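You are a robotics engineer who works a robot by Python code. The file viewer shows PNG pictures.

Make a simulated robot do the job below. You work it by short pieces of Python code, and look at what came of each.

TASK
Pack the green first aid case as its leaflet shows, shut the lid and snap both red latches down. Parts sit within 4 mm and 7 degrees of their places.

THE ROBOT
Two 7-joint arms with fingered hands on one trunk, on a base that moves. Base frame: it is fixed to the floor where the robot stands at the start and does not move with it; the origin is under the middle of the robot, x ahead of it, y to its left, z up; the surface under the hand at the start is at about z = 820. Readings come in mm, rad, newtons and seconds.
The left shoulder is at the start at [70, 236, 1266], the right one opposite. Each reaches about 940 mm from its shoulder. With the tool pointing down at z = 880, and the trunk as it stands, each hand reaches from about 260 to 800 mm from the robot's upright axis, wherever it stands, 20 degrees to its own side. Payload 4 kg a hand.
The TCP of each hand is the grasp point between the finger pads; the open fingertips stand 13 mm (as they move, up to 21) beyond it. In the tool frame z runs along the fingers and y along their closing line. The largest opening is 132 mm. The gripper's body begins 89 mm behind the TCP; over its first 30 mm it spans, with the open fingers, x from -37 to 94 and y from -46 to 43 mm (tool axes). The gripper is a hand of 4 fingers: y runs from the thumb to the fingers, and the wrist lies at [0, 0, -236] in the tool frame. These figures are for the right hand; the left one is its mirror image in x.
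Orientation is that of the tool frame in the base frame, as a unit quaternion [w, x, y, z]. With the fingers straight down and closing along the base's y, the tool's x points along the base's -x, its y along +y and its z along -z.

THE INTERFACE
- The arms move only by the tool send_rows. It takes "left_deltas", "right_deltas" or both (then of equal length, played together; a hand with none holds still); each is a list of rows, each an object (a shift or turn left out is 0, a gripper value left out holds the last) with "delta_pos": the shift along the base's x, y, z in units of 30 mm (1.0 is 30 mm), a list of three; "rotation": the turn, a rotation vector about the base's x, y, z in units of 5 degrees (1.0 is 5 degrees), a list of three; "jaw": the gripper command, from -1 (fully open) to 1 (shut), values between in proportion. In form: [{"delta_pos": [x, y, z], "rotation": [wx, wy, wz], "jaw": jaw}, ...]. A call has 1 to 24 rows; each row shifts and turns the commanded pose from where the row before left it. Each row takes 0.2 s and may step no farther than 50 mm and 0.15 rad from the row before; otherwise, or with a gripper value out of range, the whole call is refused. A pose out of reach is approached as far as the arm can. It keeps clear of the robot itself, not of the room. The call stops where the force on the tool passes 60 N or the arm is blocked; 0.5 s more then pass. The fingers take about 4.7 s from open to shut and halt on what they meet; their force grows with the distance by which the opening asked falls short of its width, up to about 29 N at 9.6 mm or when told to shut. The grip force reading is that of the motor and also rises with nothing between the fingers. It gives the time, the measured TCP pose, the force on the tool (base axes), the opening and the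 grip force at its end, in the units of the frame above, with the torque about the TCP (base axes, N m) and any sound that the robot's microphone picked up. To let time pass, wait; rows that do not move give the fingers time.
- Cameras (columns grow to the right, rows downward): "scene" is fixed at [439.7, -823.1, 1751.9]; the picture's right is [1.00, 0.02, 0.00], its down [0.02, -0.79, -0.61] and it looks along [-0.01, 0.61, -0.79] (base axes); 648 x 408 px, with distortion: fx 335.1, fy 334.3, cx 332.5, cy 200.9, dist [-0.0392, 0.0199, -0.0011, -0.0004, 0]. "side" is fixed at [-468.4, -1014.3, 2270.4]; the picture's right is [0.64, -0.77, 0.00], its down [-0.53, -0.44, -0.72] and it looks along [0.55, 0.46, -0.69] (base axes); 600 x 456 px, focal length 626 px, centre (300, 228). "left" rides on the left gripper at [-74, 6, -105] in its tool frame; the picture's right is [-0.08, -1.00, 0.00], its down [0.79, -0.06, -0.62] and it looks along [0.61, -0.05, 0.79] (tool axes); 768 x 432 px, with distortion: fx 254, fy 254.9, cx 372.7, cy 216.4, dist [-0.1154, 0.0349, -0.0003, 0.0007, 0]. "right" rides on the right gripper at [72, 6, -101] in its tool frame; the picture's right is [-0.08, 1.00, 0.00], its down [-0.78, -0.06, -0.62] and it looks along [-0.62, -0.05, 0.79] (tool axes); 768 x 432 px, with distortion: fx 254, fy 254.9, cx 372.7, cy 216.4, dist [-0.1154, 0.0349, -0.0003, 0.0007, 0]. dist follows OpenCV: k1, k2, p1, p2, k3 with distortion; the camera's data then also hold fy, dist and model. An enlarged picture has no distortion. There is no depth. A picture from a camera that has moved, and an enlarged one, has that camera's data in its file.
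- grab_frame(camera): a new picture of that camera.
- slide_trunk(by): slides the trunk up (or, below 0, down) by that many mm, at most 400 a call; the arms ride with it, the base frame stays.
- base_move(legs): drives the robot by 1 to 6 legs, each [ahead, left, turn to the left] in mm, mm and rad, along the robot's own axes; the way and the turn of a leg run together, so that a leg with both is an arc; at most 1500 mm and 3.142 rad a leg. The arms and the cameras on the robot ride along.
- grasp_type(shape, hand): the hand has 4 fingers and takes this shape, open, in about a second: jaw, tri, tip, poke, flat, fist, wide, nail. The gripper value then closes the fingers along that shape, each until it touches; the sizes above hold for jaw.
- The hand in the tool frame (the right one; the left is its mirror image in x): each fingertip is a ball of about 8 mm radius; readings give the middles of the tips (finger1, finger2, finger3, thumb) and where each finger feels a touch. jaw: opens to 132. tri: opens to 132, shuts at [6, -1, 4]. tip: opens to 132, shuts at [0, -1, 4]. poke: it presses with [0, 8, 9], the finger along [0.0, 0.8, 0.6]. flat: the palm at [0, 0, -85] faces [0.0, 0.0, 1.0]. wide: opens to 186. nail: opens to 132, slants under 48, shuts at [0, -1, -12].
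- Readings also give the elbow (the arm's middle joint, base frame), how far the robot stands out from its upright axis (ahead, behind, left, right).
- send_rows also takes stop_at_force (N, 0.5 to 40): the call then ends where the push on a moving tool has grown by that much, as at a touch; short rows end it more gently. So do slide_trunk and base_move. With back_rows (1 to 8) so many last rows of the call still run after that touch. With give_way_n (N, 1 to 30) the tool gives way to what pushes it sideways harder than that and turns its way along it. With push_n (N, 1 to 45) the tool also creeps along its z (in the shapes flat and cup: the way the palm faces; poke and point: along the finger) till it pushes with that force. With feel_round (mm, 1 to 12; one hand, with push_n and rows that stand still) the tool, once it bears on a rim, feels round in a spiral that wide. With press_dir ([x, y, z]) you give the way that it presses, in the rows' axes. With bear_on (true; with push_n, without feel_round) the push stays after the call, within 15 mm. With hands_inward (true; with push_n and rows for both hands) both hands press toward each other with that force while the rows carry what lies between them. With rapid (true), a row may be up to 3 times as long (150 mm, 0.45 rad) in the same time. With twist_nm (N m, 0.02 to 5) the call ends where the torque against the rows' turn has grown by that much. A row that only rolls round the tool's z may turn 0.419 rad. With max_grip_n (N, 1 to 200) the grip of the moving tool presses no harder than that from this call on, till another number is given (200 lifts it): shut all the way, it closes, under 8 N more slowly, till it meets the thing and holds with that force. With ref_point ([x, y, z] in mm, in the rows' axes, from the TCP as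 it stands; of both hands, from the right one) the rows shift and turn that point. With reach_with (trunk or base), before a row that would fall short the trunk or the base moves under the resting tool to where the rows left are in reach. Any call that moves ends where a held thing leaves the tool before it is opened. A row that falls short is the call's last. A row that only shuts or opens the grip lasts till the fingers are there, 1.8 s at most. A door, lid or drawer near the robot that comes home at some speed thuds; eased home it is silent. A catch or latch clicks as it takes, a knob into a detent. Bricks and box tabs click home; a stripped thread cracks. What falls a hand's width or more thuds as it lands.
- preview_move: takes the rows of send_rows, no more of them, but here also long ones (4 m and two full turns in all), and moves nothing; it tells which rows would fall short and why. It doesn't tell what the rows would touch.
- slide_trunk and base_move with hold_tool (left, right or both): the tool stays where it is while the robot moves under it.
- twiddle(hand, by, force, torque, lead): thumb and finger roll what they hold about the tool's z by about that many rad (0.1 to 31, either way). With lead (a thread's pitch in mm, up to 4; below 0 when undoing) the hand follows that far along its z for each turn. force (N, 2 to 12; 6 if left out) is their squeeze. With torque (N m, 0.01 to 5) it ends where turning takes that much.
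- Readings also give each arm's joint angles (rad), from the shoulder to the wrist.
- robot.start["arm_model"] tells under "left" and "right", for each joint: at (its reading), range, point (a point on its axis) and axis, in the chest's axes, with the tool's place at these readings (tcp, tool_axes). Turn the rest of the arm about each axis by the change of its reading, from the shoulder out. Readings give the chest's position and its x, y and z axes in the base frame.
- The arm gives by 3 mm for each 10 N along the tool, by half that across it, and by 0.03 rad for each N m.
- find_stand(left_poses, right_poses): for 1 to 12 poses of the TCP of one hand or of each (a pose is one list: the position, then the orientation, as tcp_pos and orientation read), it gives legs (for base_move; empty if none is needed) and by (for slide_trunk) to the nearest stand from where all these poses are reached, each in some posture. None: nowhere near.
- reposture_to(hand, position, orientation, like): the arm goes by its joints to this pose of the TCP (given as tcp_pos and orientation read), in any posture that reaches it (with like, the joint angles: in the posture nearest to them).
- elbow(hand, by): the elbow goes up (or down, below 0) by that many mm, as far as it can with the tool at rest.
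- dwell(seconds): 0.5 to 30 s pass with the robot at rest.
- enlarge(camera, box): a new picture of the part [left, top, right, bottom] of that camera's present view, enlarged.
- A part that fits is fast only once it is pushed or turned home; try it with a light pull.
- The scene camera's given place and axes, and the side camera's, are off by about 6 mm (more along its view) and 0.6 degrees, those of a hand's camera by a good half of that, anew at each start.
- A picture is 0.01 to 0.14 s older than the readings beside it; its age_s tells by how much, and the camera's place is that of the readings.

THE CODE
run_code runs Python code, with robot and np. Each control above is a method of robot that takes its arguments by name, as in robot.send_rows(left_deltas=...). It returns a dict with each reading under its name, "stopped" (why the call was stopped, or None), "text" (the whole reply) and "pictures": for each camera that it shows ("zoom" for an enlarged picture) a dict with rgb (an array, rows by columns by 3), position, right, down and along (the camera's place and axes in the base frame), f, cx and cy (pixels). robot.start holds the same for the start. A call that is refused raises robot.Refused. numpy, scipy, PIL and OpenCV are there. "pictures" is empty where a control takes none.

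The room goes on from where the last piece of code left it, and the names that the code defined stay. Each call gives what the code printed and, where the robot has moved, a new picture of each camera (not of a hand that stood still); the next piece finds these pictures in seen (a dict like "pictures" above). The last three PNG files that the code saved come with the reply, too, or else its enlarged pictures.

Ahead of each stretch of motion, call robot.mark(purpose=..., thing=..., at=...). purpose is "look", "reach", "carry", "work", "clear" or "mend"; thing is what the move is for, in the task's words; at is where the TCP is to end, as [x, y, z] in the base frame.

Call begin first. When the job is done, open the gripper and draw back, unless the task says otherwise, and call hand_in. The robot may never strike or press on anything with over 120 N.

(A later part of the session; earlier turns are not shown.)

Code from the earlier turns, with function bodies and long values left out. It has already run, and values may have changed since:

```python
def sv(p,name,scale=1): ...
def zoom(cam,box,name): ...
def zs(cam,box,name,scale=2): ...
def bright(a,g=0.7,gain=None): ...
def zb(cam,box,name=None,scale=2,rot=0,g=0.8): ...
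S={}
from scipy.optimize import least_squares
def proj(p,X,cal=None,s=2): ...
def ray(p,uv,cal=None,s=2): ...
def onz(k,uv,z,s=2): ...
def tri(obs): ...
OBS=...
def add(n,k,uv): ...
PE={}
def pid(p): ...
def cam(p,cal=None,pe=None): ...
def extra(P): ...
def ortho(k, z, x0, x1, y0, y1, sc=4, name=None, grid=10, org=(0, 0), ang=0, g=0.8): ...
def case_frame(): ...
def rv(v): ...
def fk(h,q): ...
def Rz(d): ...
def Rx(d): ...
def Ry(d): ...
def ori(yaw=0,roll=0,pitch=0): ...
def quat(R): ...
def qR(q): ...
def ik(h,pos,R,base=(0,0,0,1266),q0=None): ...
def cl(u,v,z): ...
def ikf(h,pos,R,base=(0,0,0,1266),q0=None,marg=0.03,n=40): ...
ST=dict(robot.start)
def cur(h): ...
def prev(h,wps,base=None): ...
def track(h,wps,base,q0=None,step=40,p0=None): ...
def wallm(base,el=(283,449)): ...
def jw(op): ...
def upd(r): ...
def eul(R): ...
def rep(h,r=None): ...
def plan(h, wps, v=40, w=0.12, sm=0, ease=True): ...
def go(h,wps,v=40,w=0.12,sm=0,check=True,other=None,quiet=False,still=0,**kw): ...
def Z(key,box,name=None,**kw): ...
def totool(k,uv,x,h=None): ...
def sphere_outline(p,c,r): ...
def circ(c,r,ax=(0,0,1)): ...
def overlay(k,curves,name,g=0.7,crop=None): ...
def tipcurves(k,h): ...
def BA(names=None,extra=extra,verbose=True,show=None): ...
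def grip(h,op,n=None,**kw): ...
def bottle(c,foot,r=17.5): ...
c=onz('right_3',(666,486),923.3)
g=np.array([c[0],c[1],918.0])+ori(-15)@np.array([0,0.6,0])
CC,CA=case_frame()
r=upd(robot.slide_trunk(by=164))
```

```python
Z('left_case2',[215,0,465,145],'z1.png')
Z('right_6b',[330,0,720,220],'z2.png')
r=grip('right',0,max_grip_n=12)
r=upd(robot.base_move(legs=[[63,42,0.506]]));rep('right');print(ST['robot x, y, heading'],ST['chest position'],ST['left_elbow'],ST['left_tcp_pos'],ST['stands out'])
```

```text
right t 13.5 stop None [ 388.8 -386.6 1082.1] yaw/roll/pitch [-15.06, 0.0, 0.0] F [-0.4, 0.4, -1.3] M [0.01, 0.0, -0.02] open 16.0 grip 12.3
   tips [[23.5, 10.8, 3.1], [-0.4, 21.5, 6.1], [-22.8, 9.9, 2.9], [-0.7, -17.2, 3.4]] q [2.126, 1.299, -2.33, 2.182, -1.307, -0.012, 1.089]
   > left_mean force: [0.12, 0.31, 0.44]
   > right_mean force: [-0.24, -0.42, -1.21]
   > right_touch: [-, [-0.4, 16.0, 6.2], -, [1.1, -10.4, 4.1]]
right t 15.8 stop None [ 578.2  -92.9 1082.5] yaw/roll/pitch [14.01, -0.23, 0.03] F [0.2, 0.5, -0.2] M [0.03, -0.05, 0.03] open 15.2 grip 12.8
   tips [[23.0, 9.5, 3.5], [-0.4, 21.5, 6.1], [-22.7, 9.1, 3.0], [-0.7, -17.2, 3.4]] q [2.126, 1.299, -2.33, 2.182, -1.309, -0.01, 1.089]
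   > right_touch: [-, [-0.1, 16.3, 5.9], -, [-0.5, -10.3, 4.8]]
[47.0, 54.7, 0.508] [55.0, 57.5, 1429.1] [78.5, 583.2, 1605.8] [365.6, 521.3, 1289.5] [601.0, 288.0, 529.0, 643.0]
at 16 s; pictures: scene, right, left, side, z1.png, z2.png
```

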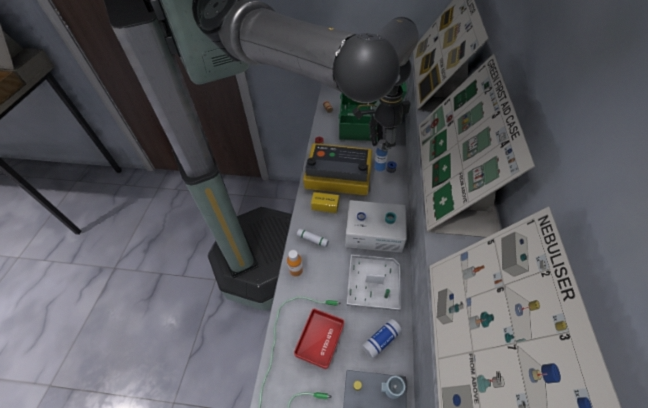

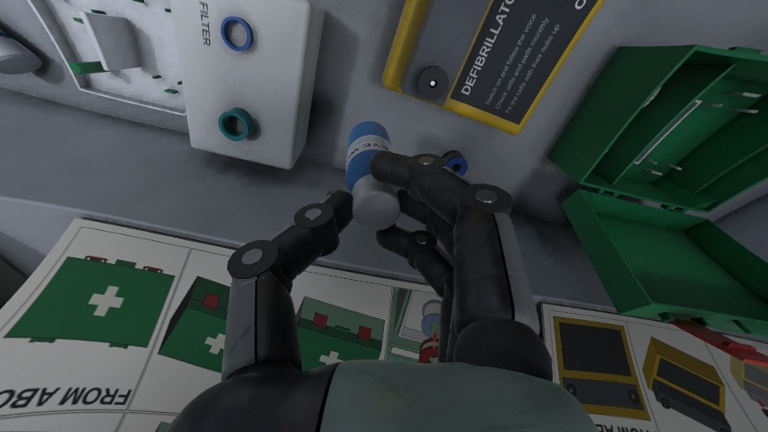

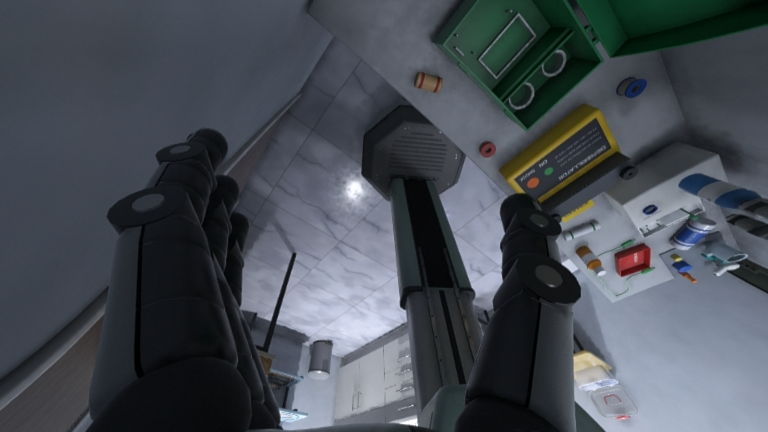

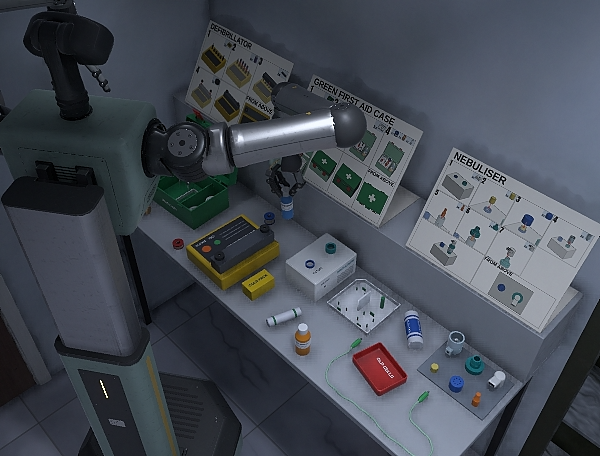

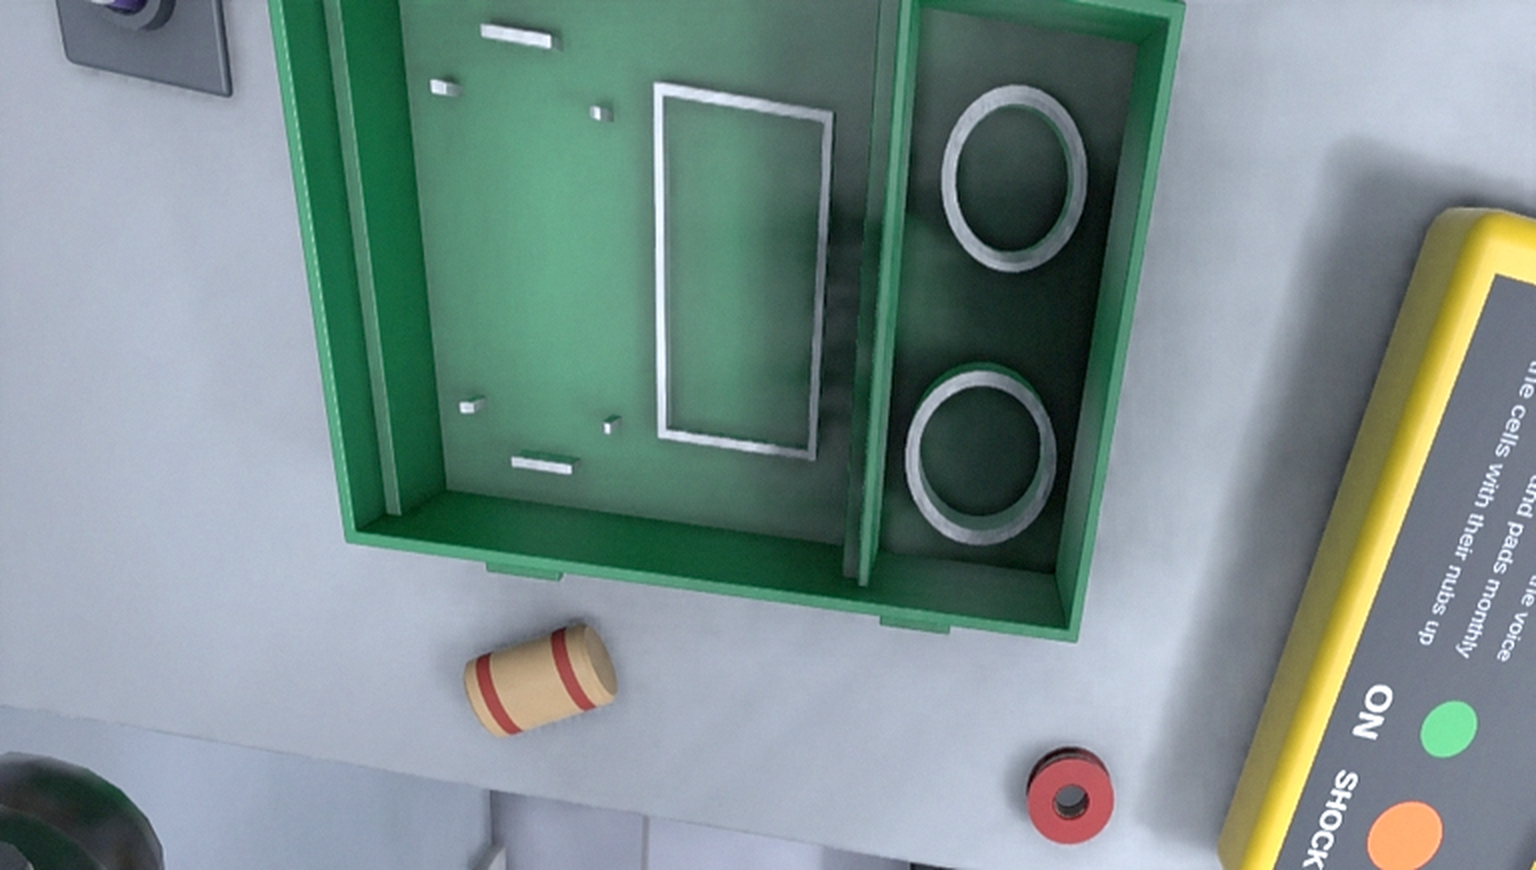

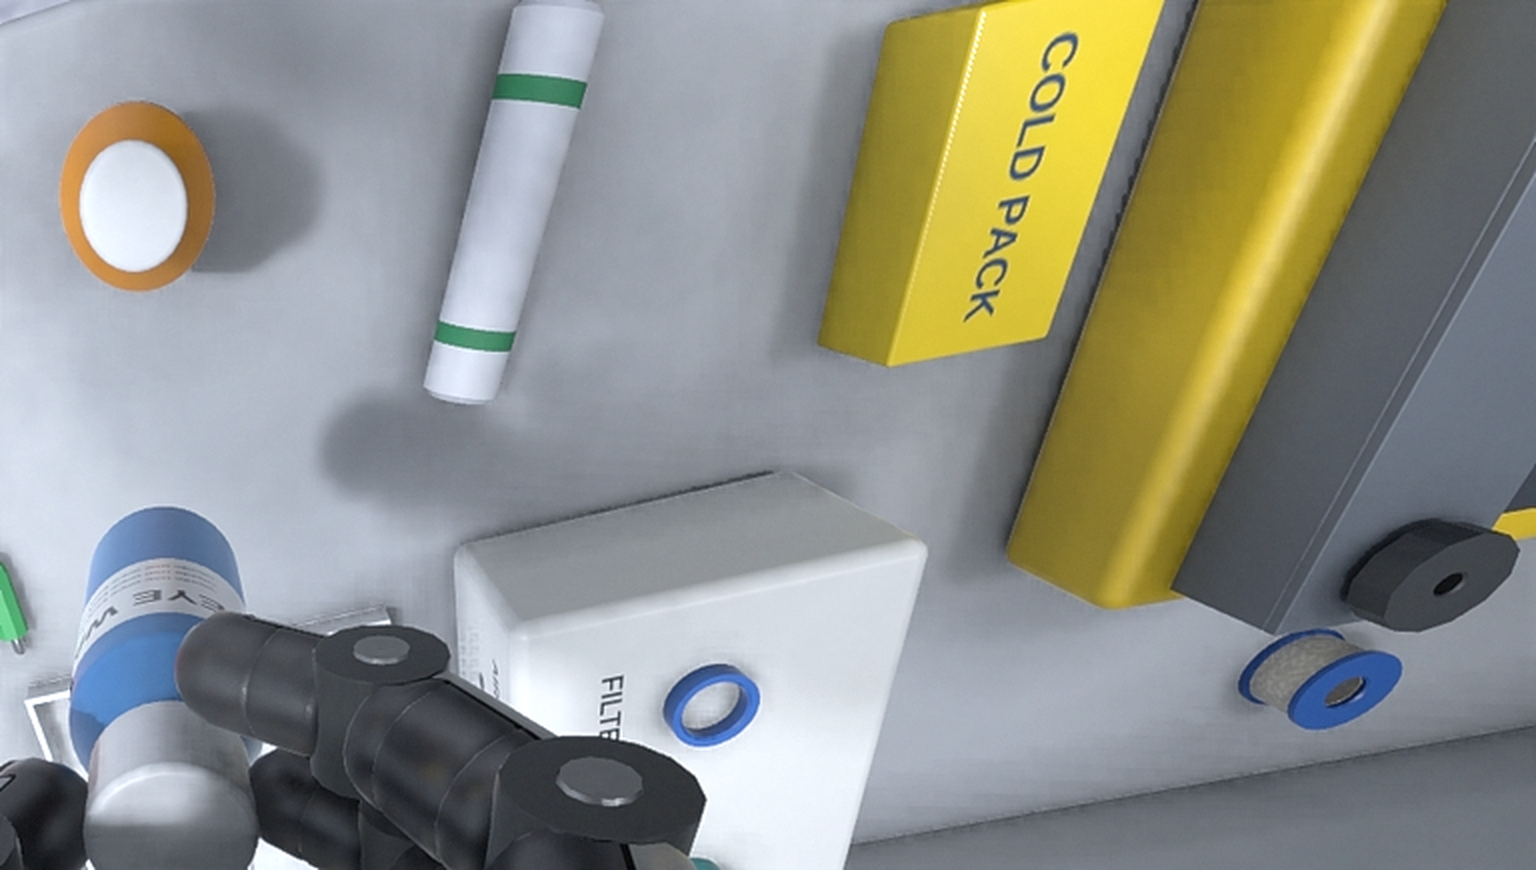

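```python
Z('left_7',[400,0,680,165],'z1.png',g=0.6)
Z('right_7',[400,20,768,240],'z2.png',g=0.6)
a=Z('side_7',[255,160,325,230]);b=Z('scene_7',[355,120,410,180]);Z('right_7b',[270,100,500,250])
sv(np.hstack([bright(a['rgb'])[:408,100:500],bright(b['rgb'])[:408,120:520]]),'z3.png',2)
```

```text
at 16 s; pictures: z1.png, z2.png, z3.png
```

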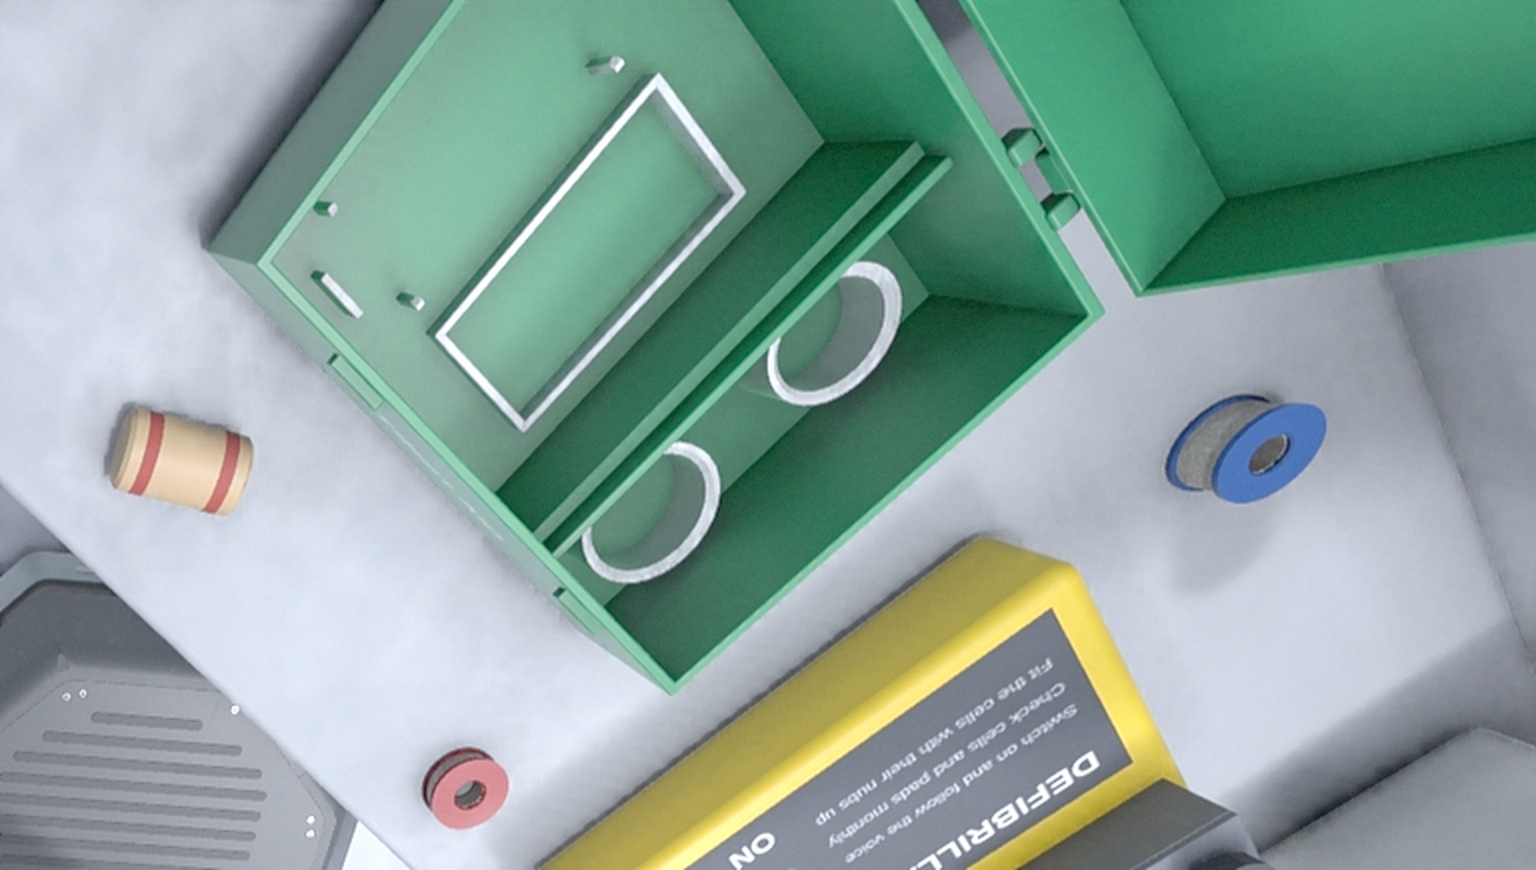

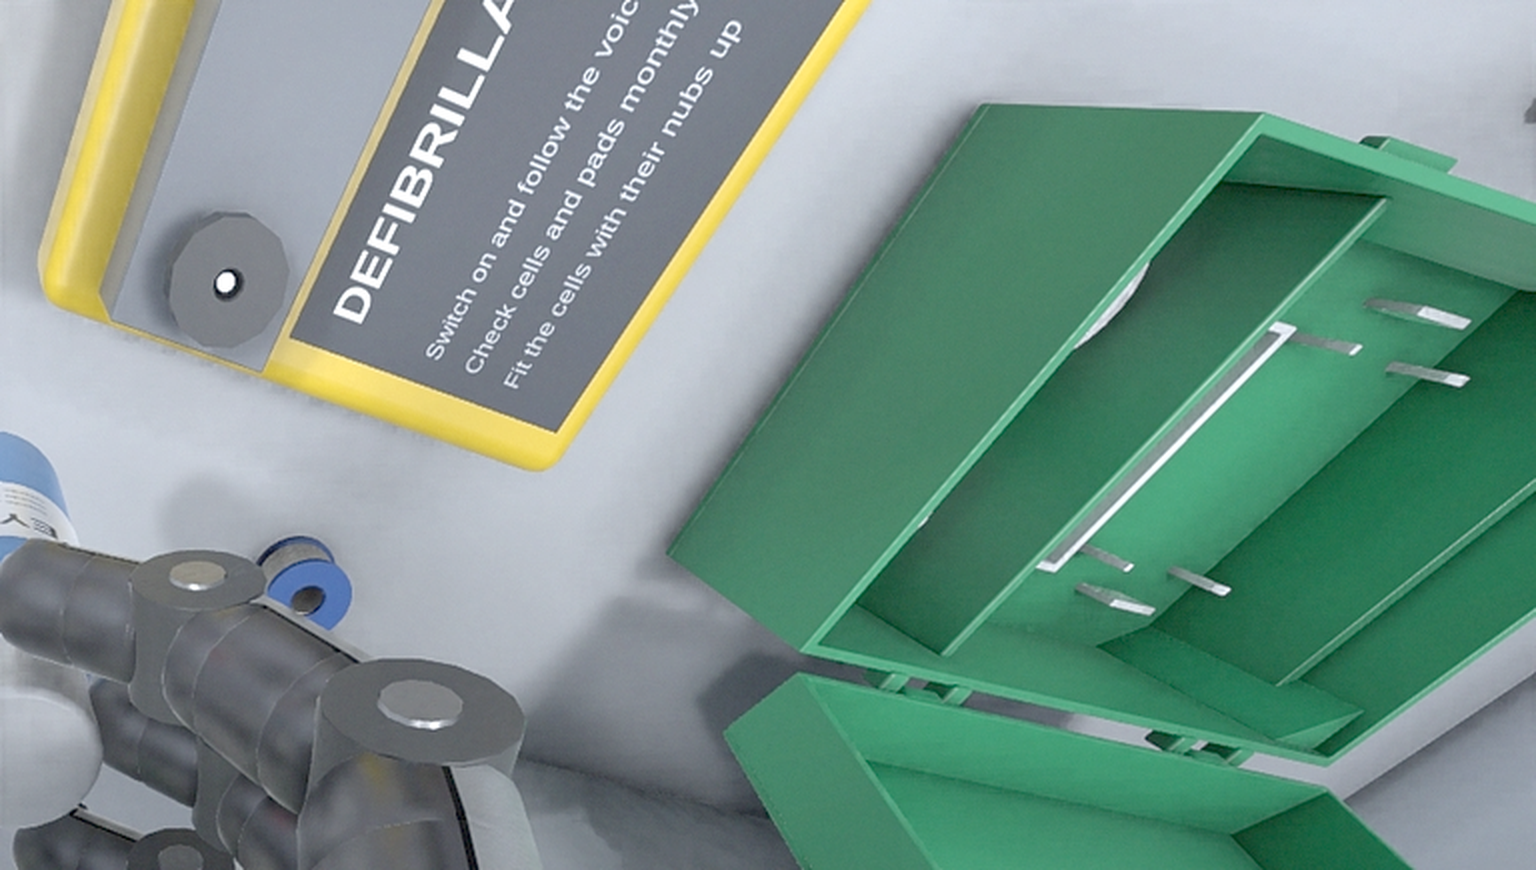

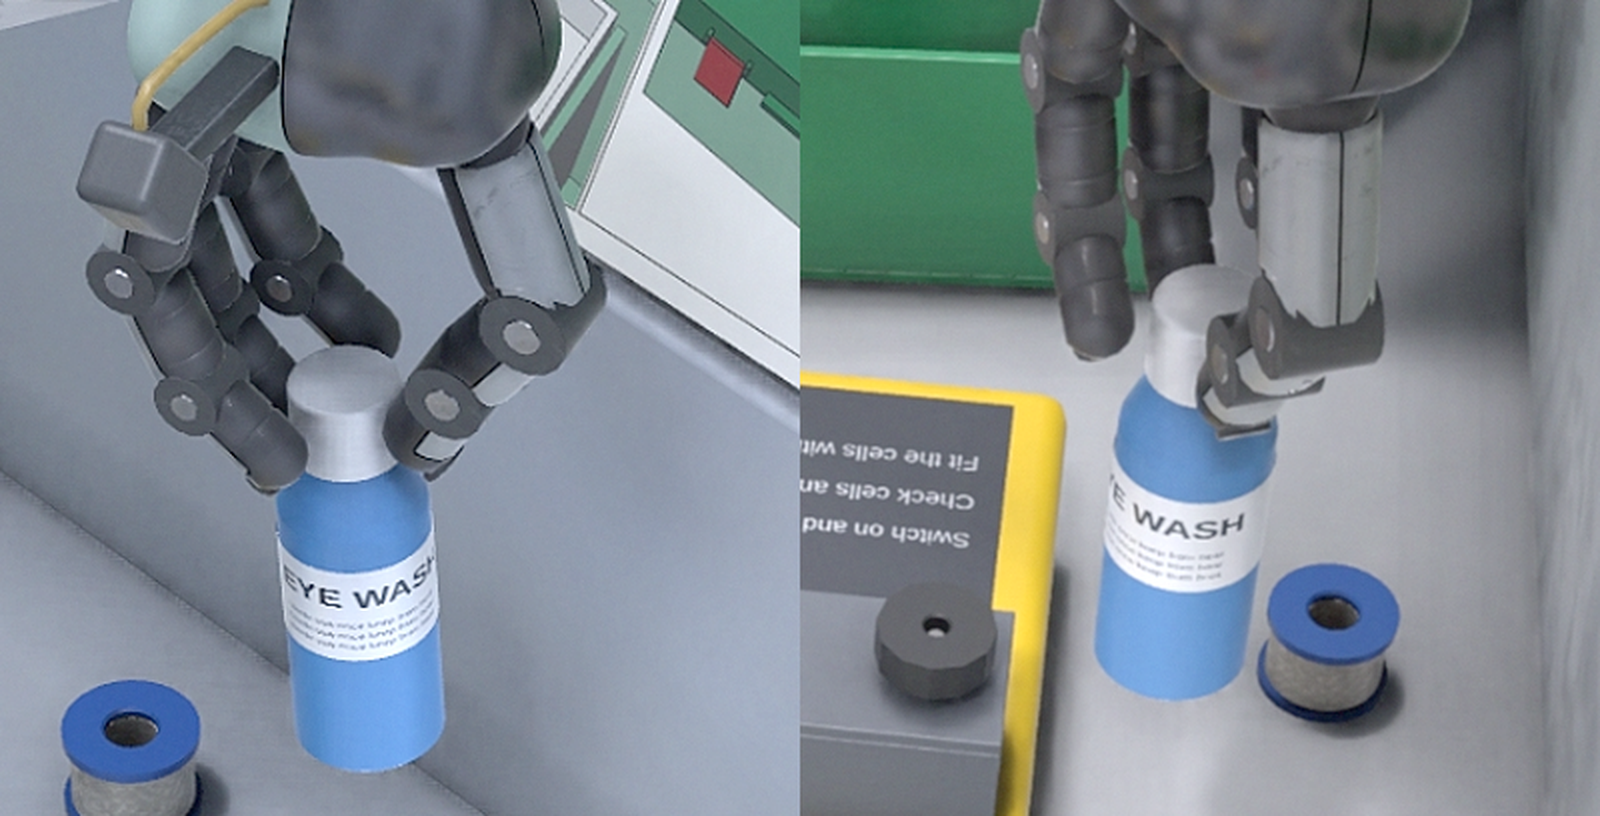

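```python
def addm(k,d):
    for n,uv in d.items(): add(n,k,uv)
addm('left_case2',{'C_FL':(346,541),'C_FR':(1077,641),'C_BR':(1186,1),'frBL':(654,82),'frFL':(657,438),'frBR':(834,111),'frFR':(815,460),'redtape':(1071,800),'shock':(1405,837),'on':(1449,729),
  'pinBL':(438,86),'pinBR':(596,112),'pinFL':(466,407),'pinFR':(609,427),'stopF':(542,465),'stopB':(516,36),'ringB':(1014,179),'ringO':(981,458)})
addm('left_case',{'frBR':(870,64),'frFR':(857,441),'ringB':(1074,140),'ringO':(1034,443)})
addm('left_7',{'C_FL':(258,265),'C_FR':(674,695),'C_BR':(1103,313),'frBL':(658,73),'frFL':(434,337),'frBR':(746,192),'frFR':(524,432),'redtape':(470,792),'bluetape':(1269,453),
  'pinBR':(618,63),'pinFL':(331,209),'pinFR':(417,303),'stopF':(341,295),'ringB':(834,334),'ringO':(651,512),'L_BR':(1139,296),'C_FLb':(208,249)})
addm('right_7',{'C_FR':(1262,113),'C_FRb':(982,103),'C_BRb':(666,554),'C_BR':(801,652),'C_BL':(1330,765),'frBL':(1055,573),'frFL':(1296,329),'pinBL':(1226,591),'pinBR':(1130,567),'pinFL':(1464,381),'pinFR':(1357,349),'stopF':(1444,318),'stopB':(1133,608),'L_BR':(800,672),'L_BRt':(723,732),'bluetape':(308,600)})
addm('right_6b',{'orangecap':(133,207),'CP_BR':(889,366),'CP_BL':(1047,337),'CP_BRb':(818,345),'CP_FRb':(886,25),'nebring':(719,708),'bluetape':(1345,690)})
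del OBS['C_FLb']
P=BA(show=['C_','fr','ring','pin','stop','KN','red','bluet','orange','CP','T_'])
CC,CA=case_frame();print(CC,np.degrees(CA))
def toc(X):
    d=np.array(X,float)-[CC[0],CC[1],0];return Rz(np.degrees(CA)).T@d
for n in P:
    if n[:2] in('C_','fr','ri','pi','st','L_'): print(n,toc(P[n]))
for q in PE: print(q,PE[q][:3],np.round(np.degrees(PE[q][3:]),2).tolist())
```

```text
side [1.4 2.8 4.7] [-0.03, 0.1, -0.19]
scene [-3.5 -3.2  5.6] [-0.16, 0.32, 0.64]
left [ 0.6  1.7 12. ] [-0.04, -0.01, 0.08]
right [  0.3  -0.1 -13.5] [0.54, 0.24, 0.02]
C_FL [463.7 447.1 908.7] res [1.0, 0.4, 0.1, 0.3, 0.6]
C_FR [451.7 208.8 908.2] res [0.4, 0.2, 1.0, 0.5, 0.5, 0.4, 0.6]
C_BR [609.7 201.4 908.7] res [0.3, 0.6, 0.7, 0.6, 0.5, 0.7]
C_BL [620.9 439.  908.4] res [0.3, 0.7, 0.1]
C_FRb [451.8 209.9 824.5] res [0.5, 0.5, 0.5, 0.4]
C_BRb [610.9 203.1 823.5] res [0.8, 0.5, 0.4, 0.2]
T_FL [ 486.7 -322.3  838.2] res [0.6, 0.3, 0.5, 0.3]
T_FR [ 470.9 -478.8  838.4] res [0.1, 0.2, 0.3]
T_BR [ 618.8 -493.2  838.3] res [0.3, 0.3, 0.3, 0.4]
T_BL1 [ 615.6 -335.7  838.6] res [0.1, 0.1, 0.6, 0.2]
T_BL2 [ 632.8 -356.   838.2] res [0.1, 0.3, 0.5, 0.5]
T_peg [ 583.8 -451.   868. ] res [0.2, 0.3, 0.1, 0.2]
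orangecap [ 320.7 -369.1  924.3] res [0.5, 0.3, 0.3, 0.2, 0.2]
CP_FL [363.9 -97.4 862.9] res [0.0, 0.4, 0.1]
CP_FR [ 356.8 -143.   862.9] res [0.4, 0.3, 0.3, 0.3]
CP_BR [ 442.5 -156.2  862.7] res [0.8, 0.9, 0.3, 0.1, 0.3, 0.2]
CP_BL [ 449.8 -110.2  862.8] res [0.2, 0.4, 0.4, 0.2, 0.3]
redtape [372.5 196.9 835.7] res [0.2, 0.7, 0.2, 0.5]
T_FRb [ 470.8 -478.8  823.2] res [0.2, 0.1, 0.1]
T_FLb [ 486.2 -322.3  823.1] res [0.8, 0.1, 0.3]
CP_FRb [ 356.5 -144.2  823.5] res [0.4, 0.3, 0.1]
CP_BRb [ 441.9 -157.1  823.3] res [0.2, 0.2, 0.3, 0.3]
bluetape [647.4  49.4 846.4] res [0.7, 0.2, 0.1, 0.1, 0.3]
pinBL [579.3 417.8 849.3] res [0.3, 0.2, 0.4, 0.5, 0.5, 0.4]
pinBR [577.2 370.  848.6] res [0.3, 0.4, 0.9, 0.4, 0.2, 0.3, 0.6]
pinFL [495.7 422.3 848.8] res [0.4, 0.5, 0.5, 0.4, 0.2]
pinFR [493.3 374.4 848.1] res [0.1, 0.3, 0.8, 0.5, 0.3]
frBL [586.  353.3 839.9] res [0.4, 0.2, 0.2, 0.3, 0.3, 0.1, 0.2]
frFL [490.7 358.4 839.5] res [0.3, 0.6, 0.6, 0.4, 0.8]
stopF [479.8 399.3 844.2] res [0.1, 0.1, 0.2, 0.2, 0.1]
stopB [593.2 393.5 844.6] res [0.8, 0.1, 0.2, 0.2, 0.2]
frBR [583.2 298.1 840.1] res [0.0, 0.1, 0.1]
frFR [488.2 303.2 840.5] res [0.1, 0.1, 0.0]
ringB [570.9 240.9 858.2] res [0.1, 0.2, 0.1]
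ringO [495.5 245.  857.9] res [0.1, 0.1, 0.0]
KN None res [0.5, 1.1, 0.6, 0.3, 2.0, 0.8]
[536.5 324.1 908.5] -2.797441254200842
C_FL [-78.7 119.4 908.7]
C_FR [ -79.  -119.3  908.2]
C_BR [  79.1 -119.   908.7]
C_BL [ 78.7 118.9 908.4]
C_FRb [ -79.  -118.2  824.5]
C_BRb [  80.2 -117.2  823.5]
L_BR [  85.1 -119.4  914.1]
L_BRt [ 116.4 -120.7  907.7]
L_FR [ 123.7 -116.9 1064.4]
L_FRt [ 153.9 -119.4 1060.9]
pinBL [ 38.1  95.7 849.3]
pinBR [ 38.4  47.9 848.6]
pinFL [-45.5  96.1 848.8]
pinFR [-45.6  48.2 848.1]
frBL [ 48.   31.6 839.9]
frFL [-47.4  32.  839.5]
stopF [-60.4  72.3 844.2]
stopB [ 53.2  72.1 844.6]
frBR [ 47.9 -23.7 840.1]
frFR [-47.2 -23.2 840.5]
ringB [ 38.4 -81.4 858.2]
ringO [-37.1 -81.  857.9]
left[575.1, 259.2, 1231.9] [0.  0.2 0.1] [0.0, 0.03, 0.09]
right[376.8, -174.8, 1201.2] [-0.   1.1 -0.1] [-0.02, -0.07, -0.0]
right[336.1, -313.9, 1078.5] [-0.   0.2  0.2] [0.01, 0.05, -0.04]
left[427.5, 559.8, 1395.2] [ 0.2 -0.5 -0.2] [0.06, 0.02, 0.0]
left[575.3, 257.2, 1394.7] [-0.2  0.4  0.1] [-0.06, -0.06, -0.09]
right[321.6, -361.9, 1182.3] [-0.1 -0.  -0.6] [0.08, 0.07, 0.12]
right[505.8, -104.3, 1184.5] [ 0.1 -0.3  0.5] [-0.09, -0.03, -0.03]
at 16 s; pictures: none, as the robot has not moved
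```

```python
def raydist(k,uv,c,ax):
    o,d=ray(S[k],uv);n=np.cross(d,ax);n/=np.linalg.norm(n);return abs((c-o)@n)
def fitcyl(sil,pts,c0,ax0,r0,fixr=None):
    # sil: [(pic,uv)] on the side outline; pts: [(pic,uv,s)] points on the axis at s from c
    def un(x):
        ax=rv(x[3:6])@ax0;return x[:3],ax,x[6]
    def res(x):
        c,ax,r=un(x);e=[raydist(k,uv,c,ax)-r for k,uv in sil]
        for k,uv,s in pts:
            o,d=ray(S[k],uv);e+=list(np.cross(c+ax*s-o,d))
        e+=list(0.02*(c-c0))+list(0.5*x[3:6])+[(r-r0)*(5 if fixr else 0.05)]
        return np.array(e)
    o=least_squares(res,np.concatenate([c0,[0,0,0],[r0]]));print('res',np.round(o.fun[:-7],1).tolist())
    return un(o.x)
t,R=cur('right')
sil=[('side_7',(u+200,v)) for u,v in[(277,500),(293,735),(430,495),(445,720)]]+[('scene_7',(u-560,v)) for u,v in[(1114,440),(1095,650),(1275,460),(1244,665)]]
c,ax,rr=fitcyl(sil,[('side_7',(541,381),0)],t+R@[0,2,-4],np.array([0,0,1.]),17.5)
print(R.T@(c-t),R.T@(c-ax*101-t),np.round(ax,3).tolist(),rr)
def bottle(c,ax,r=17.5): return [circ(c,13,ax),circ(c-ax*18,13,ax),circ(c-ax*101,r,ax),circ(c-ax*33,r,ax)]
overlay('right_7b',bottle(c,ax,rr),'z1.png');
```

```text
res [-0.5, 0.4, 0.2, 0.2, 0.2, -0.3, 0.2, -0.3, 0.2, 0.2, 0.4]
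[ 3.1  3.8 -4.4] [ 2.2 -0.6 96.5] [-0.019, 0.045, 0.999] 17.425727626347367
at 16 s; pictures: z1.png
```

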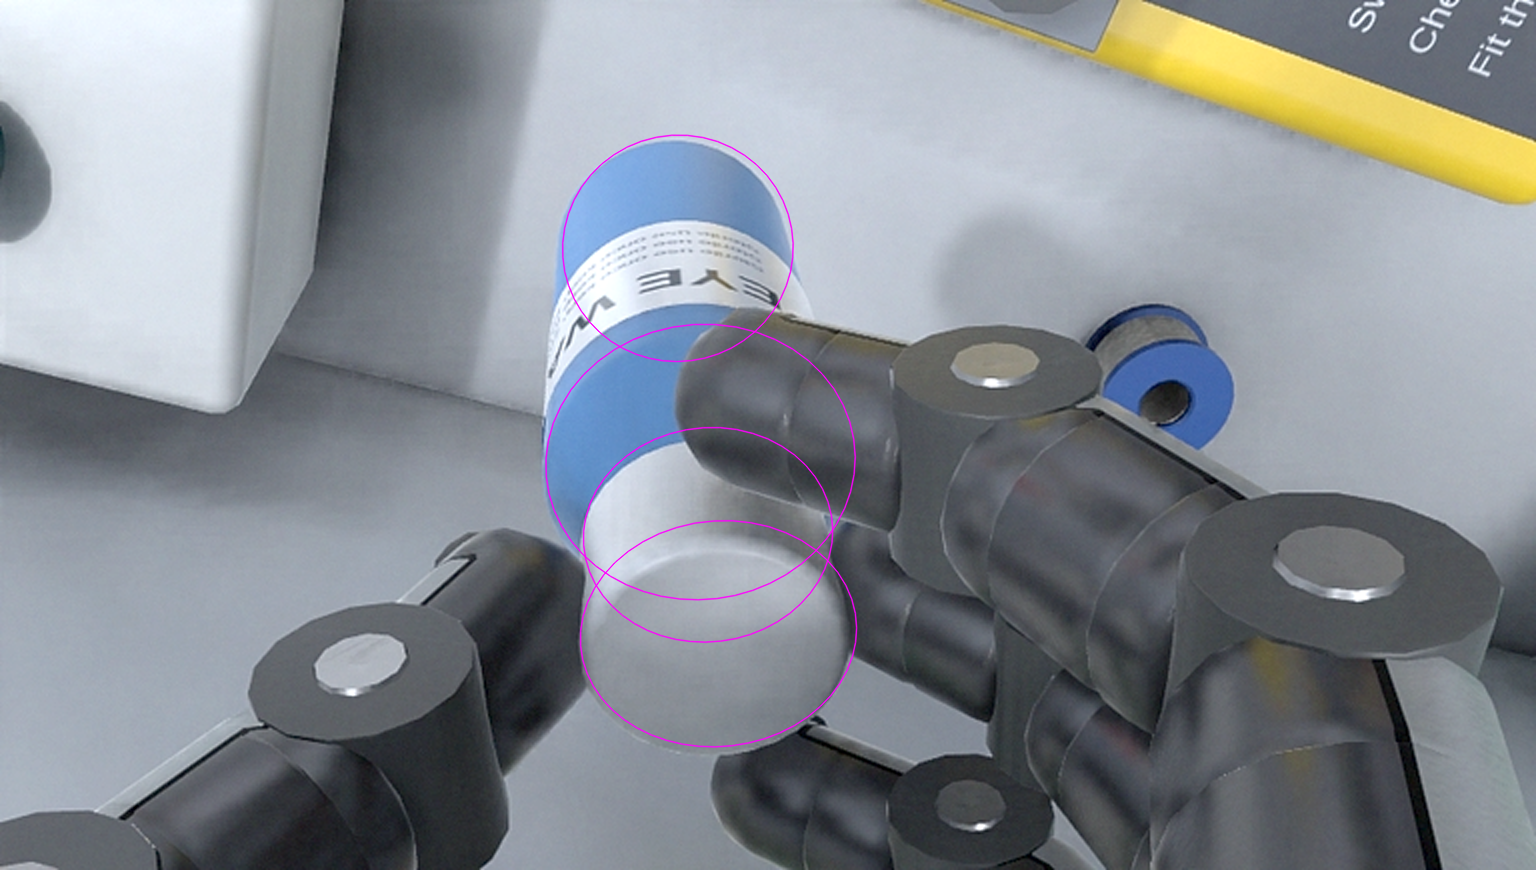

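```python
foot=np.array([0.3,-1.0,97.]);Rb=ori(8,2.4)
def at(X,z): return np.array([X[0],X[1],z],float)
tl,Rl=cur('left')
lrows=plan('left',[(tl,ori(118))],w=0.135)
print(len(lrows))
tb=at(P['ringB'],868)-Rb@foot
r=go('right',[(at(tb,1040)+[-6,-60,0],Rb),(at(tb,1025),Rb),(tb,Rb)],v=32,sm=12,other=lrows)
rep('left');print(ST['left_elbow'],tb)
Z('right_8',[270,60,500,210],'z1.png',g=0.6);
def ZP(key,X,half,name=None,**kw):
    c=key.split('_')[0];p=robot.grab_frame(camera=c)['pictures'][c];p['cam']=c
    pos,R=cam(p);q=(np.array(X,float)-pos)@R;x,y=q[0]/q[2],q[1]/q[2];d=p.get('dist',np.zeros(5));r2=x*x+y*y;k=1+d[0]*r2+d[1]*r2*r2
    u,v=p['f']*x*k+p['cx'],p['f']*y*k+p['cy'];H,W=p['rgb'].shape[:2];h=half*p['f']/q[2];w=h*W/H
    return Z(key,[int(max(0,u-w)),int(max(0,v-h)),int(min(W,u+w)),int(min(H,v+h))],name,**kw)
ZP('left_8',cl(0,-20,880),110,'z2.png',g=0.6);
```

```text
13
14 rows
right t 19.7 stop None [569.7 235.4 967. ] yaw/roll/pitch [8.27, 2.51, -0.3] F [0.8, -0.8, -1.7] M [0.05, 0.0, -0.02] open 14.9 grip 11.7
   tips [[23.0, 9.5, 3.5], [-0.4, 21.5, 6.1], [-22.7, 9.1, 3.0], [0.0, -16.8, 4.4]] q [1.592, 0.323, -2.101, 1.529, -1.004, 0.035, 1.576]
   > right_touch: [-, [-0.1, 14.8, 6.3], -, [-0.3, -10.4, 3.9]]
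left t 19.7 stop None [ 363.7  517.8 1290.9] yaw/roll/pitch [117.99, 0.28, -0.24] F [0.0, 0.5, 0.7] M [-0.01, 0.01, 0.05] open 131.8 grip 0.0
   tips [[-22.9, 73.3, 4.9], [0.2, 73.2, 4.9], [22.8, 74.0, 5.0], [-0.1, -76.1, 4.0]] q [2.436, 0.693, -2.225, 1.901, -1.333, 0.583, -0.529]
   > right_touch: [-, [-0.1, 14.8, 6.3], -, [-0.3, -10.4, 3.9]]
[71.4, 571.4, 1633.7] [571.6 237.9 965. ]
at 20 s; pictures: scene, right, left, side, z1.png, z2.png
```

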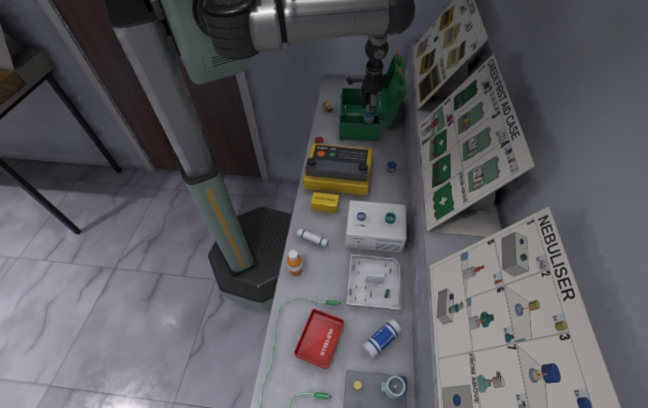

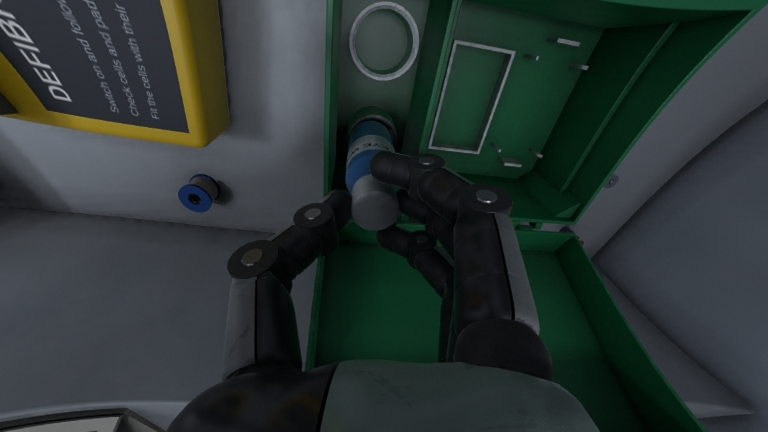

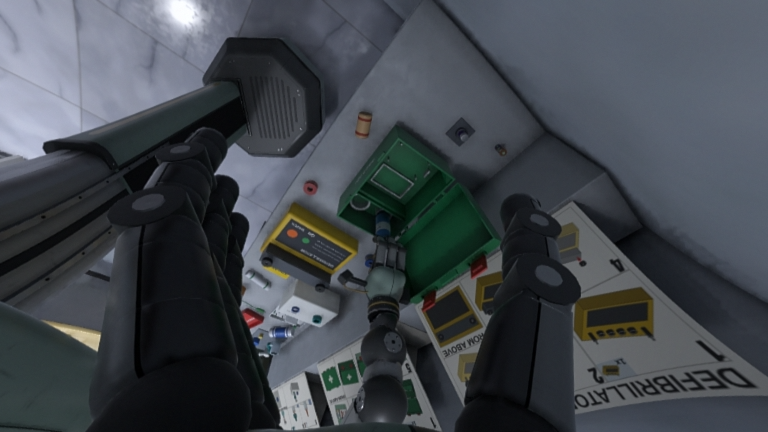

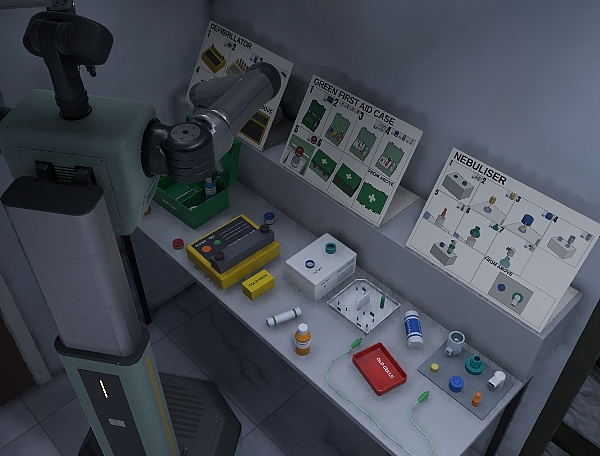

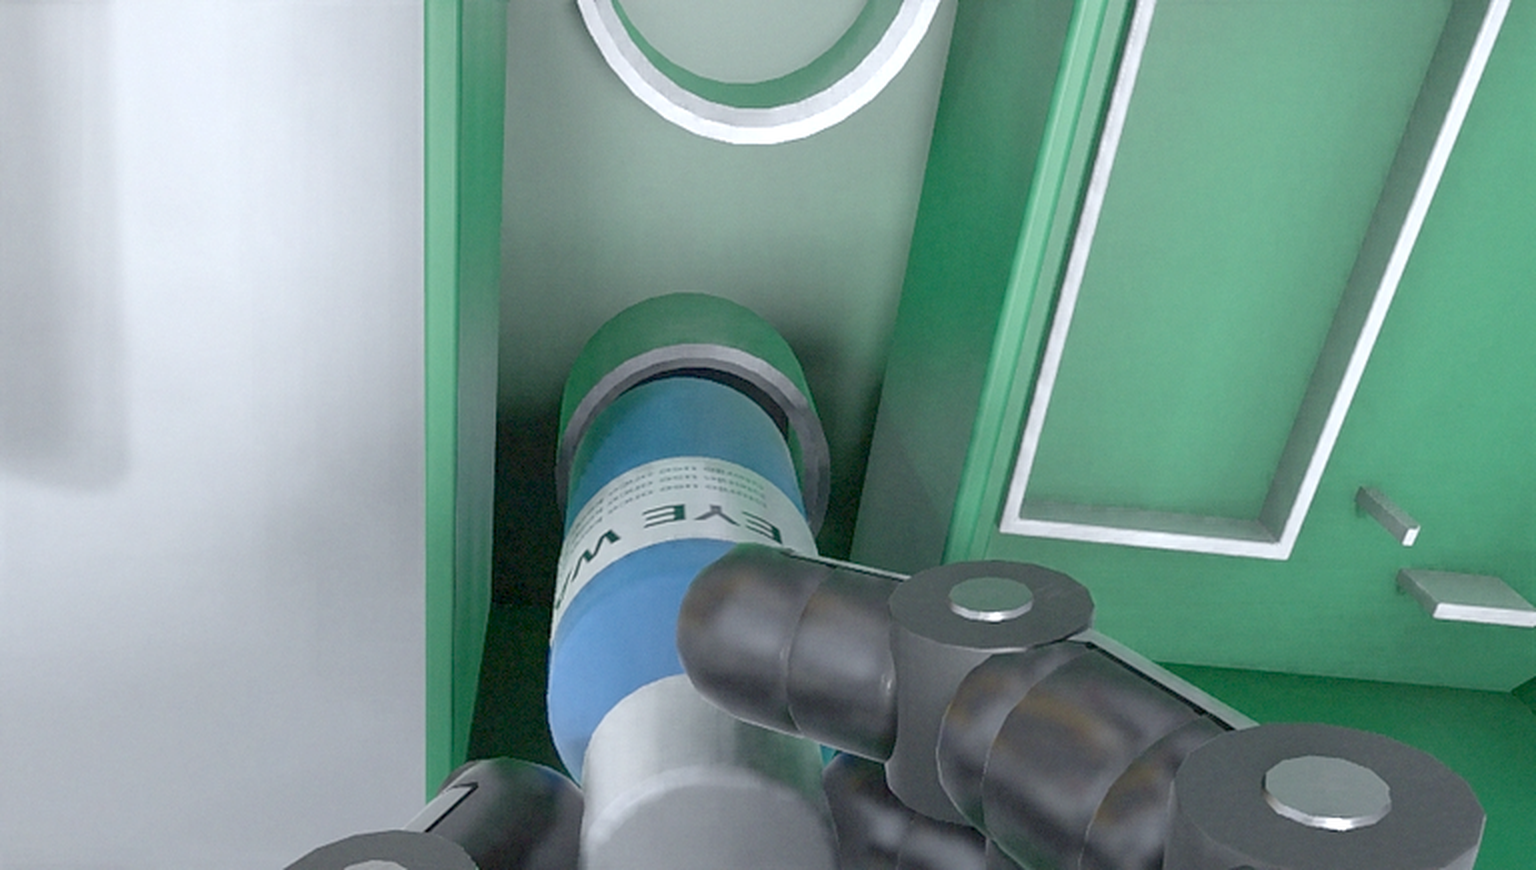

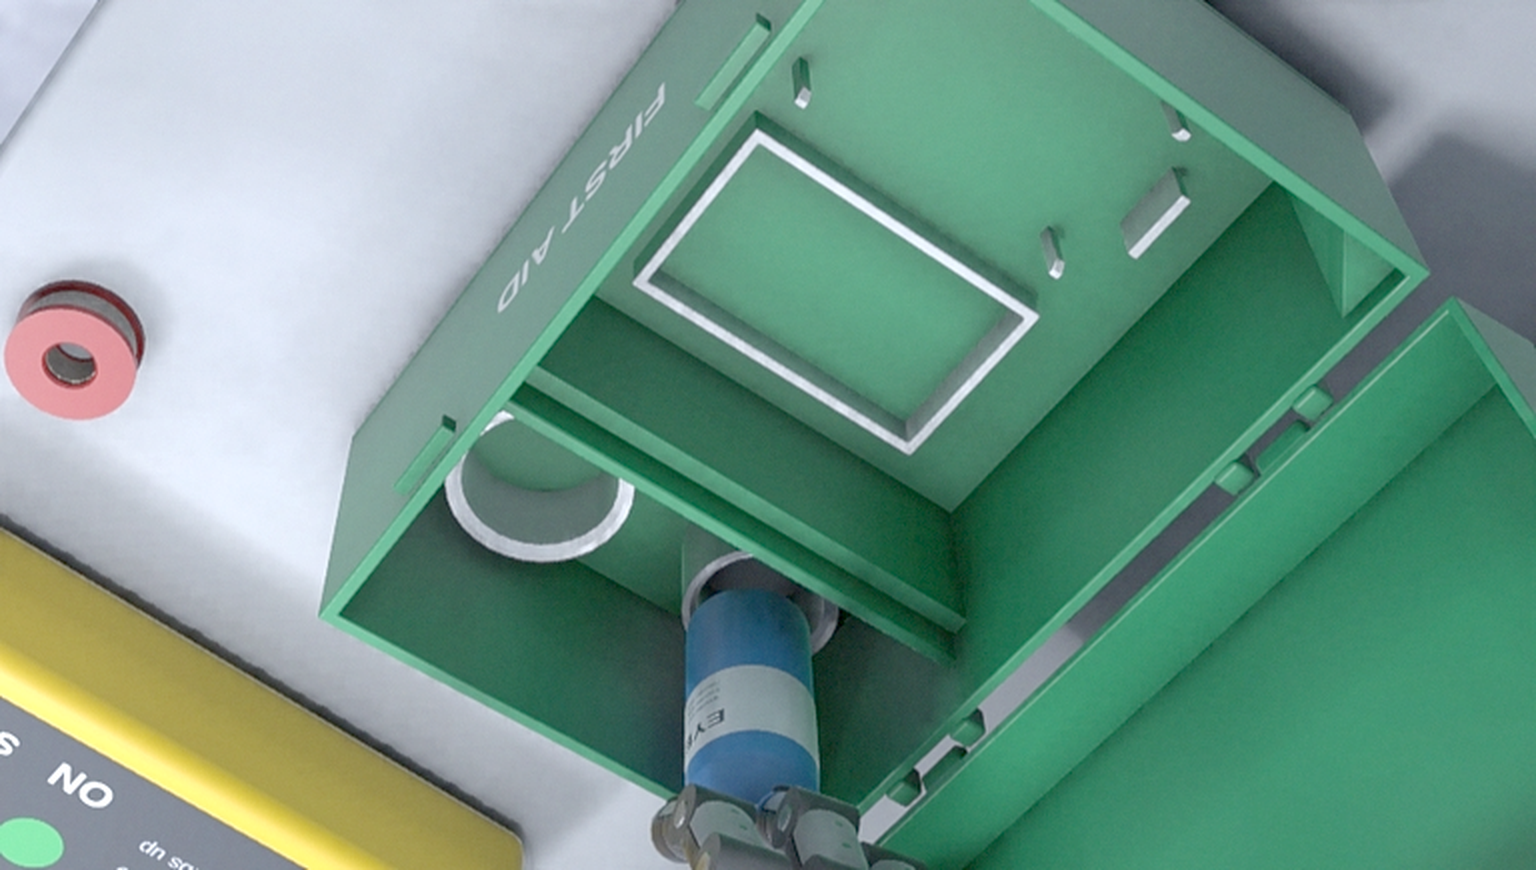

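```python
addm('right_8',{'frBR':(999,531),'frBL':(1287,559),'pinBR':(1411,536)})
addm('left_8',{'C_FR':(318,617),'C_BL':(1429,272),'frFL':(756,128),'frBL':(1040,316),'frBR':(909,456),'frFR':(632,284),'redtape':(70,363),'pinBR':(1056,271),'pinFR':(803,100),'pinBL':(1182,135),'stopB':(1160,227)})
Z('right_8b',[320,0,640,180])
P=BA(show=['C_','fr','ring','KN','red'])
CC,CA=case_frame();print(CC,np.degrees(CA))
t,R=cur('right')
cv=[circ(P['ringB'],22.3),circ(P['ringO'],25.8),circ(t+R@foot,17.3),[P[n] for n in['frFL','frFR','frBR','frBL','frFL']]]
overlay('right_8b',cv,'z1.png');overlay('left_8',cv,'z2.png',crop=(400,100,1100,750));
print(t+R@foot-P['ringB'],PE[pid(S['right_8'])])
```

```text
side [2.1 2.9 0.8] [-0.03, 0.09, -0.18]
scene [-3.3 -2.3  3.9] [-0.15, 0.34, 0.64]
left [-1.4  0.2 11.5] [-0.05, 0.0, 0.07]
right [  0.4  -0.1 -12.8] [0.56, 0.23, 0.02]
C_FL [464.4 449.4 907.4] res [1.0, 0.4, 0.1, 0.3, 0.6]
C_FR [452.4 210.6 906.8] res [0.3, 0.1, 1.0, 0.6, 0.4, 0.4, 0.5, 0.3]
C_BR [610.8 203.  907.3] res [0.4, 0.6, 0.7, 0.5, 0.6, 0.7]
C_BL [622.3 441.3 907.3] res [0.5, 0.7, 0.4, 0.6]
C_FRb [452.4 211.5 822.9] res [0.6, 0.5, 0.5, 0.4]
C_BRb [612.  204.7 821.9] res [0.8, 0.5, 0.4, 0.2]
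redtape [372.9 198.4 834.2] res [0.2, 0.7, 0.2, 0.7, 0.3]
frBL [587.  355.4 838.4] res [0.4, 0.2, 0.3, 0.3, 0.3, 0.2, 0.3, 0.1, 0.2]
frFL [491.5 360.3 838.1] res [0.3, 0.5, 0.7, 0.4, 0.8, 0.1]
frBR [584.2 300.  838.5] res [0.0, 0.1, 0.1, 0.0, 0.1]
frFR [488.9 305.1 838.9] res [0.1, 0.1, 0.1, 0.1]
ringB [571.9 242.7 856.7] res [0.1, 0.2, 0.1]
ringO [496.3 246.7 856.4] res [0.1, 0.1, 0.1]
KN None res [0.6, 1.0, 0.7, 0.3, 1.4, 0.4]
[537.5 326.1 907.2] -2.8245589316349275
[-2.4 -4.  13.4] [-0.4 -0.1  0.1  0.  -0.  -0. ]
at 20 s; pictures: z1.png, z2.png
```

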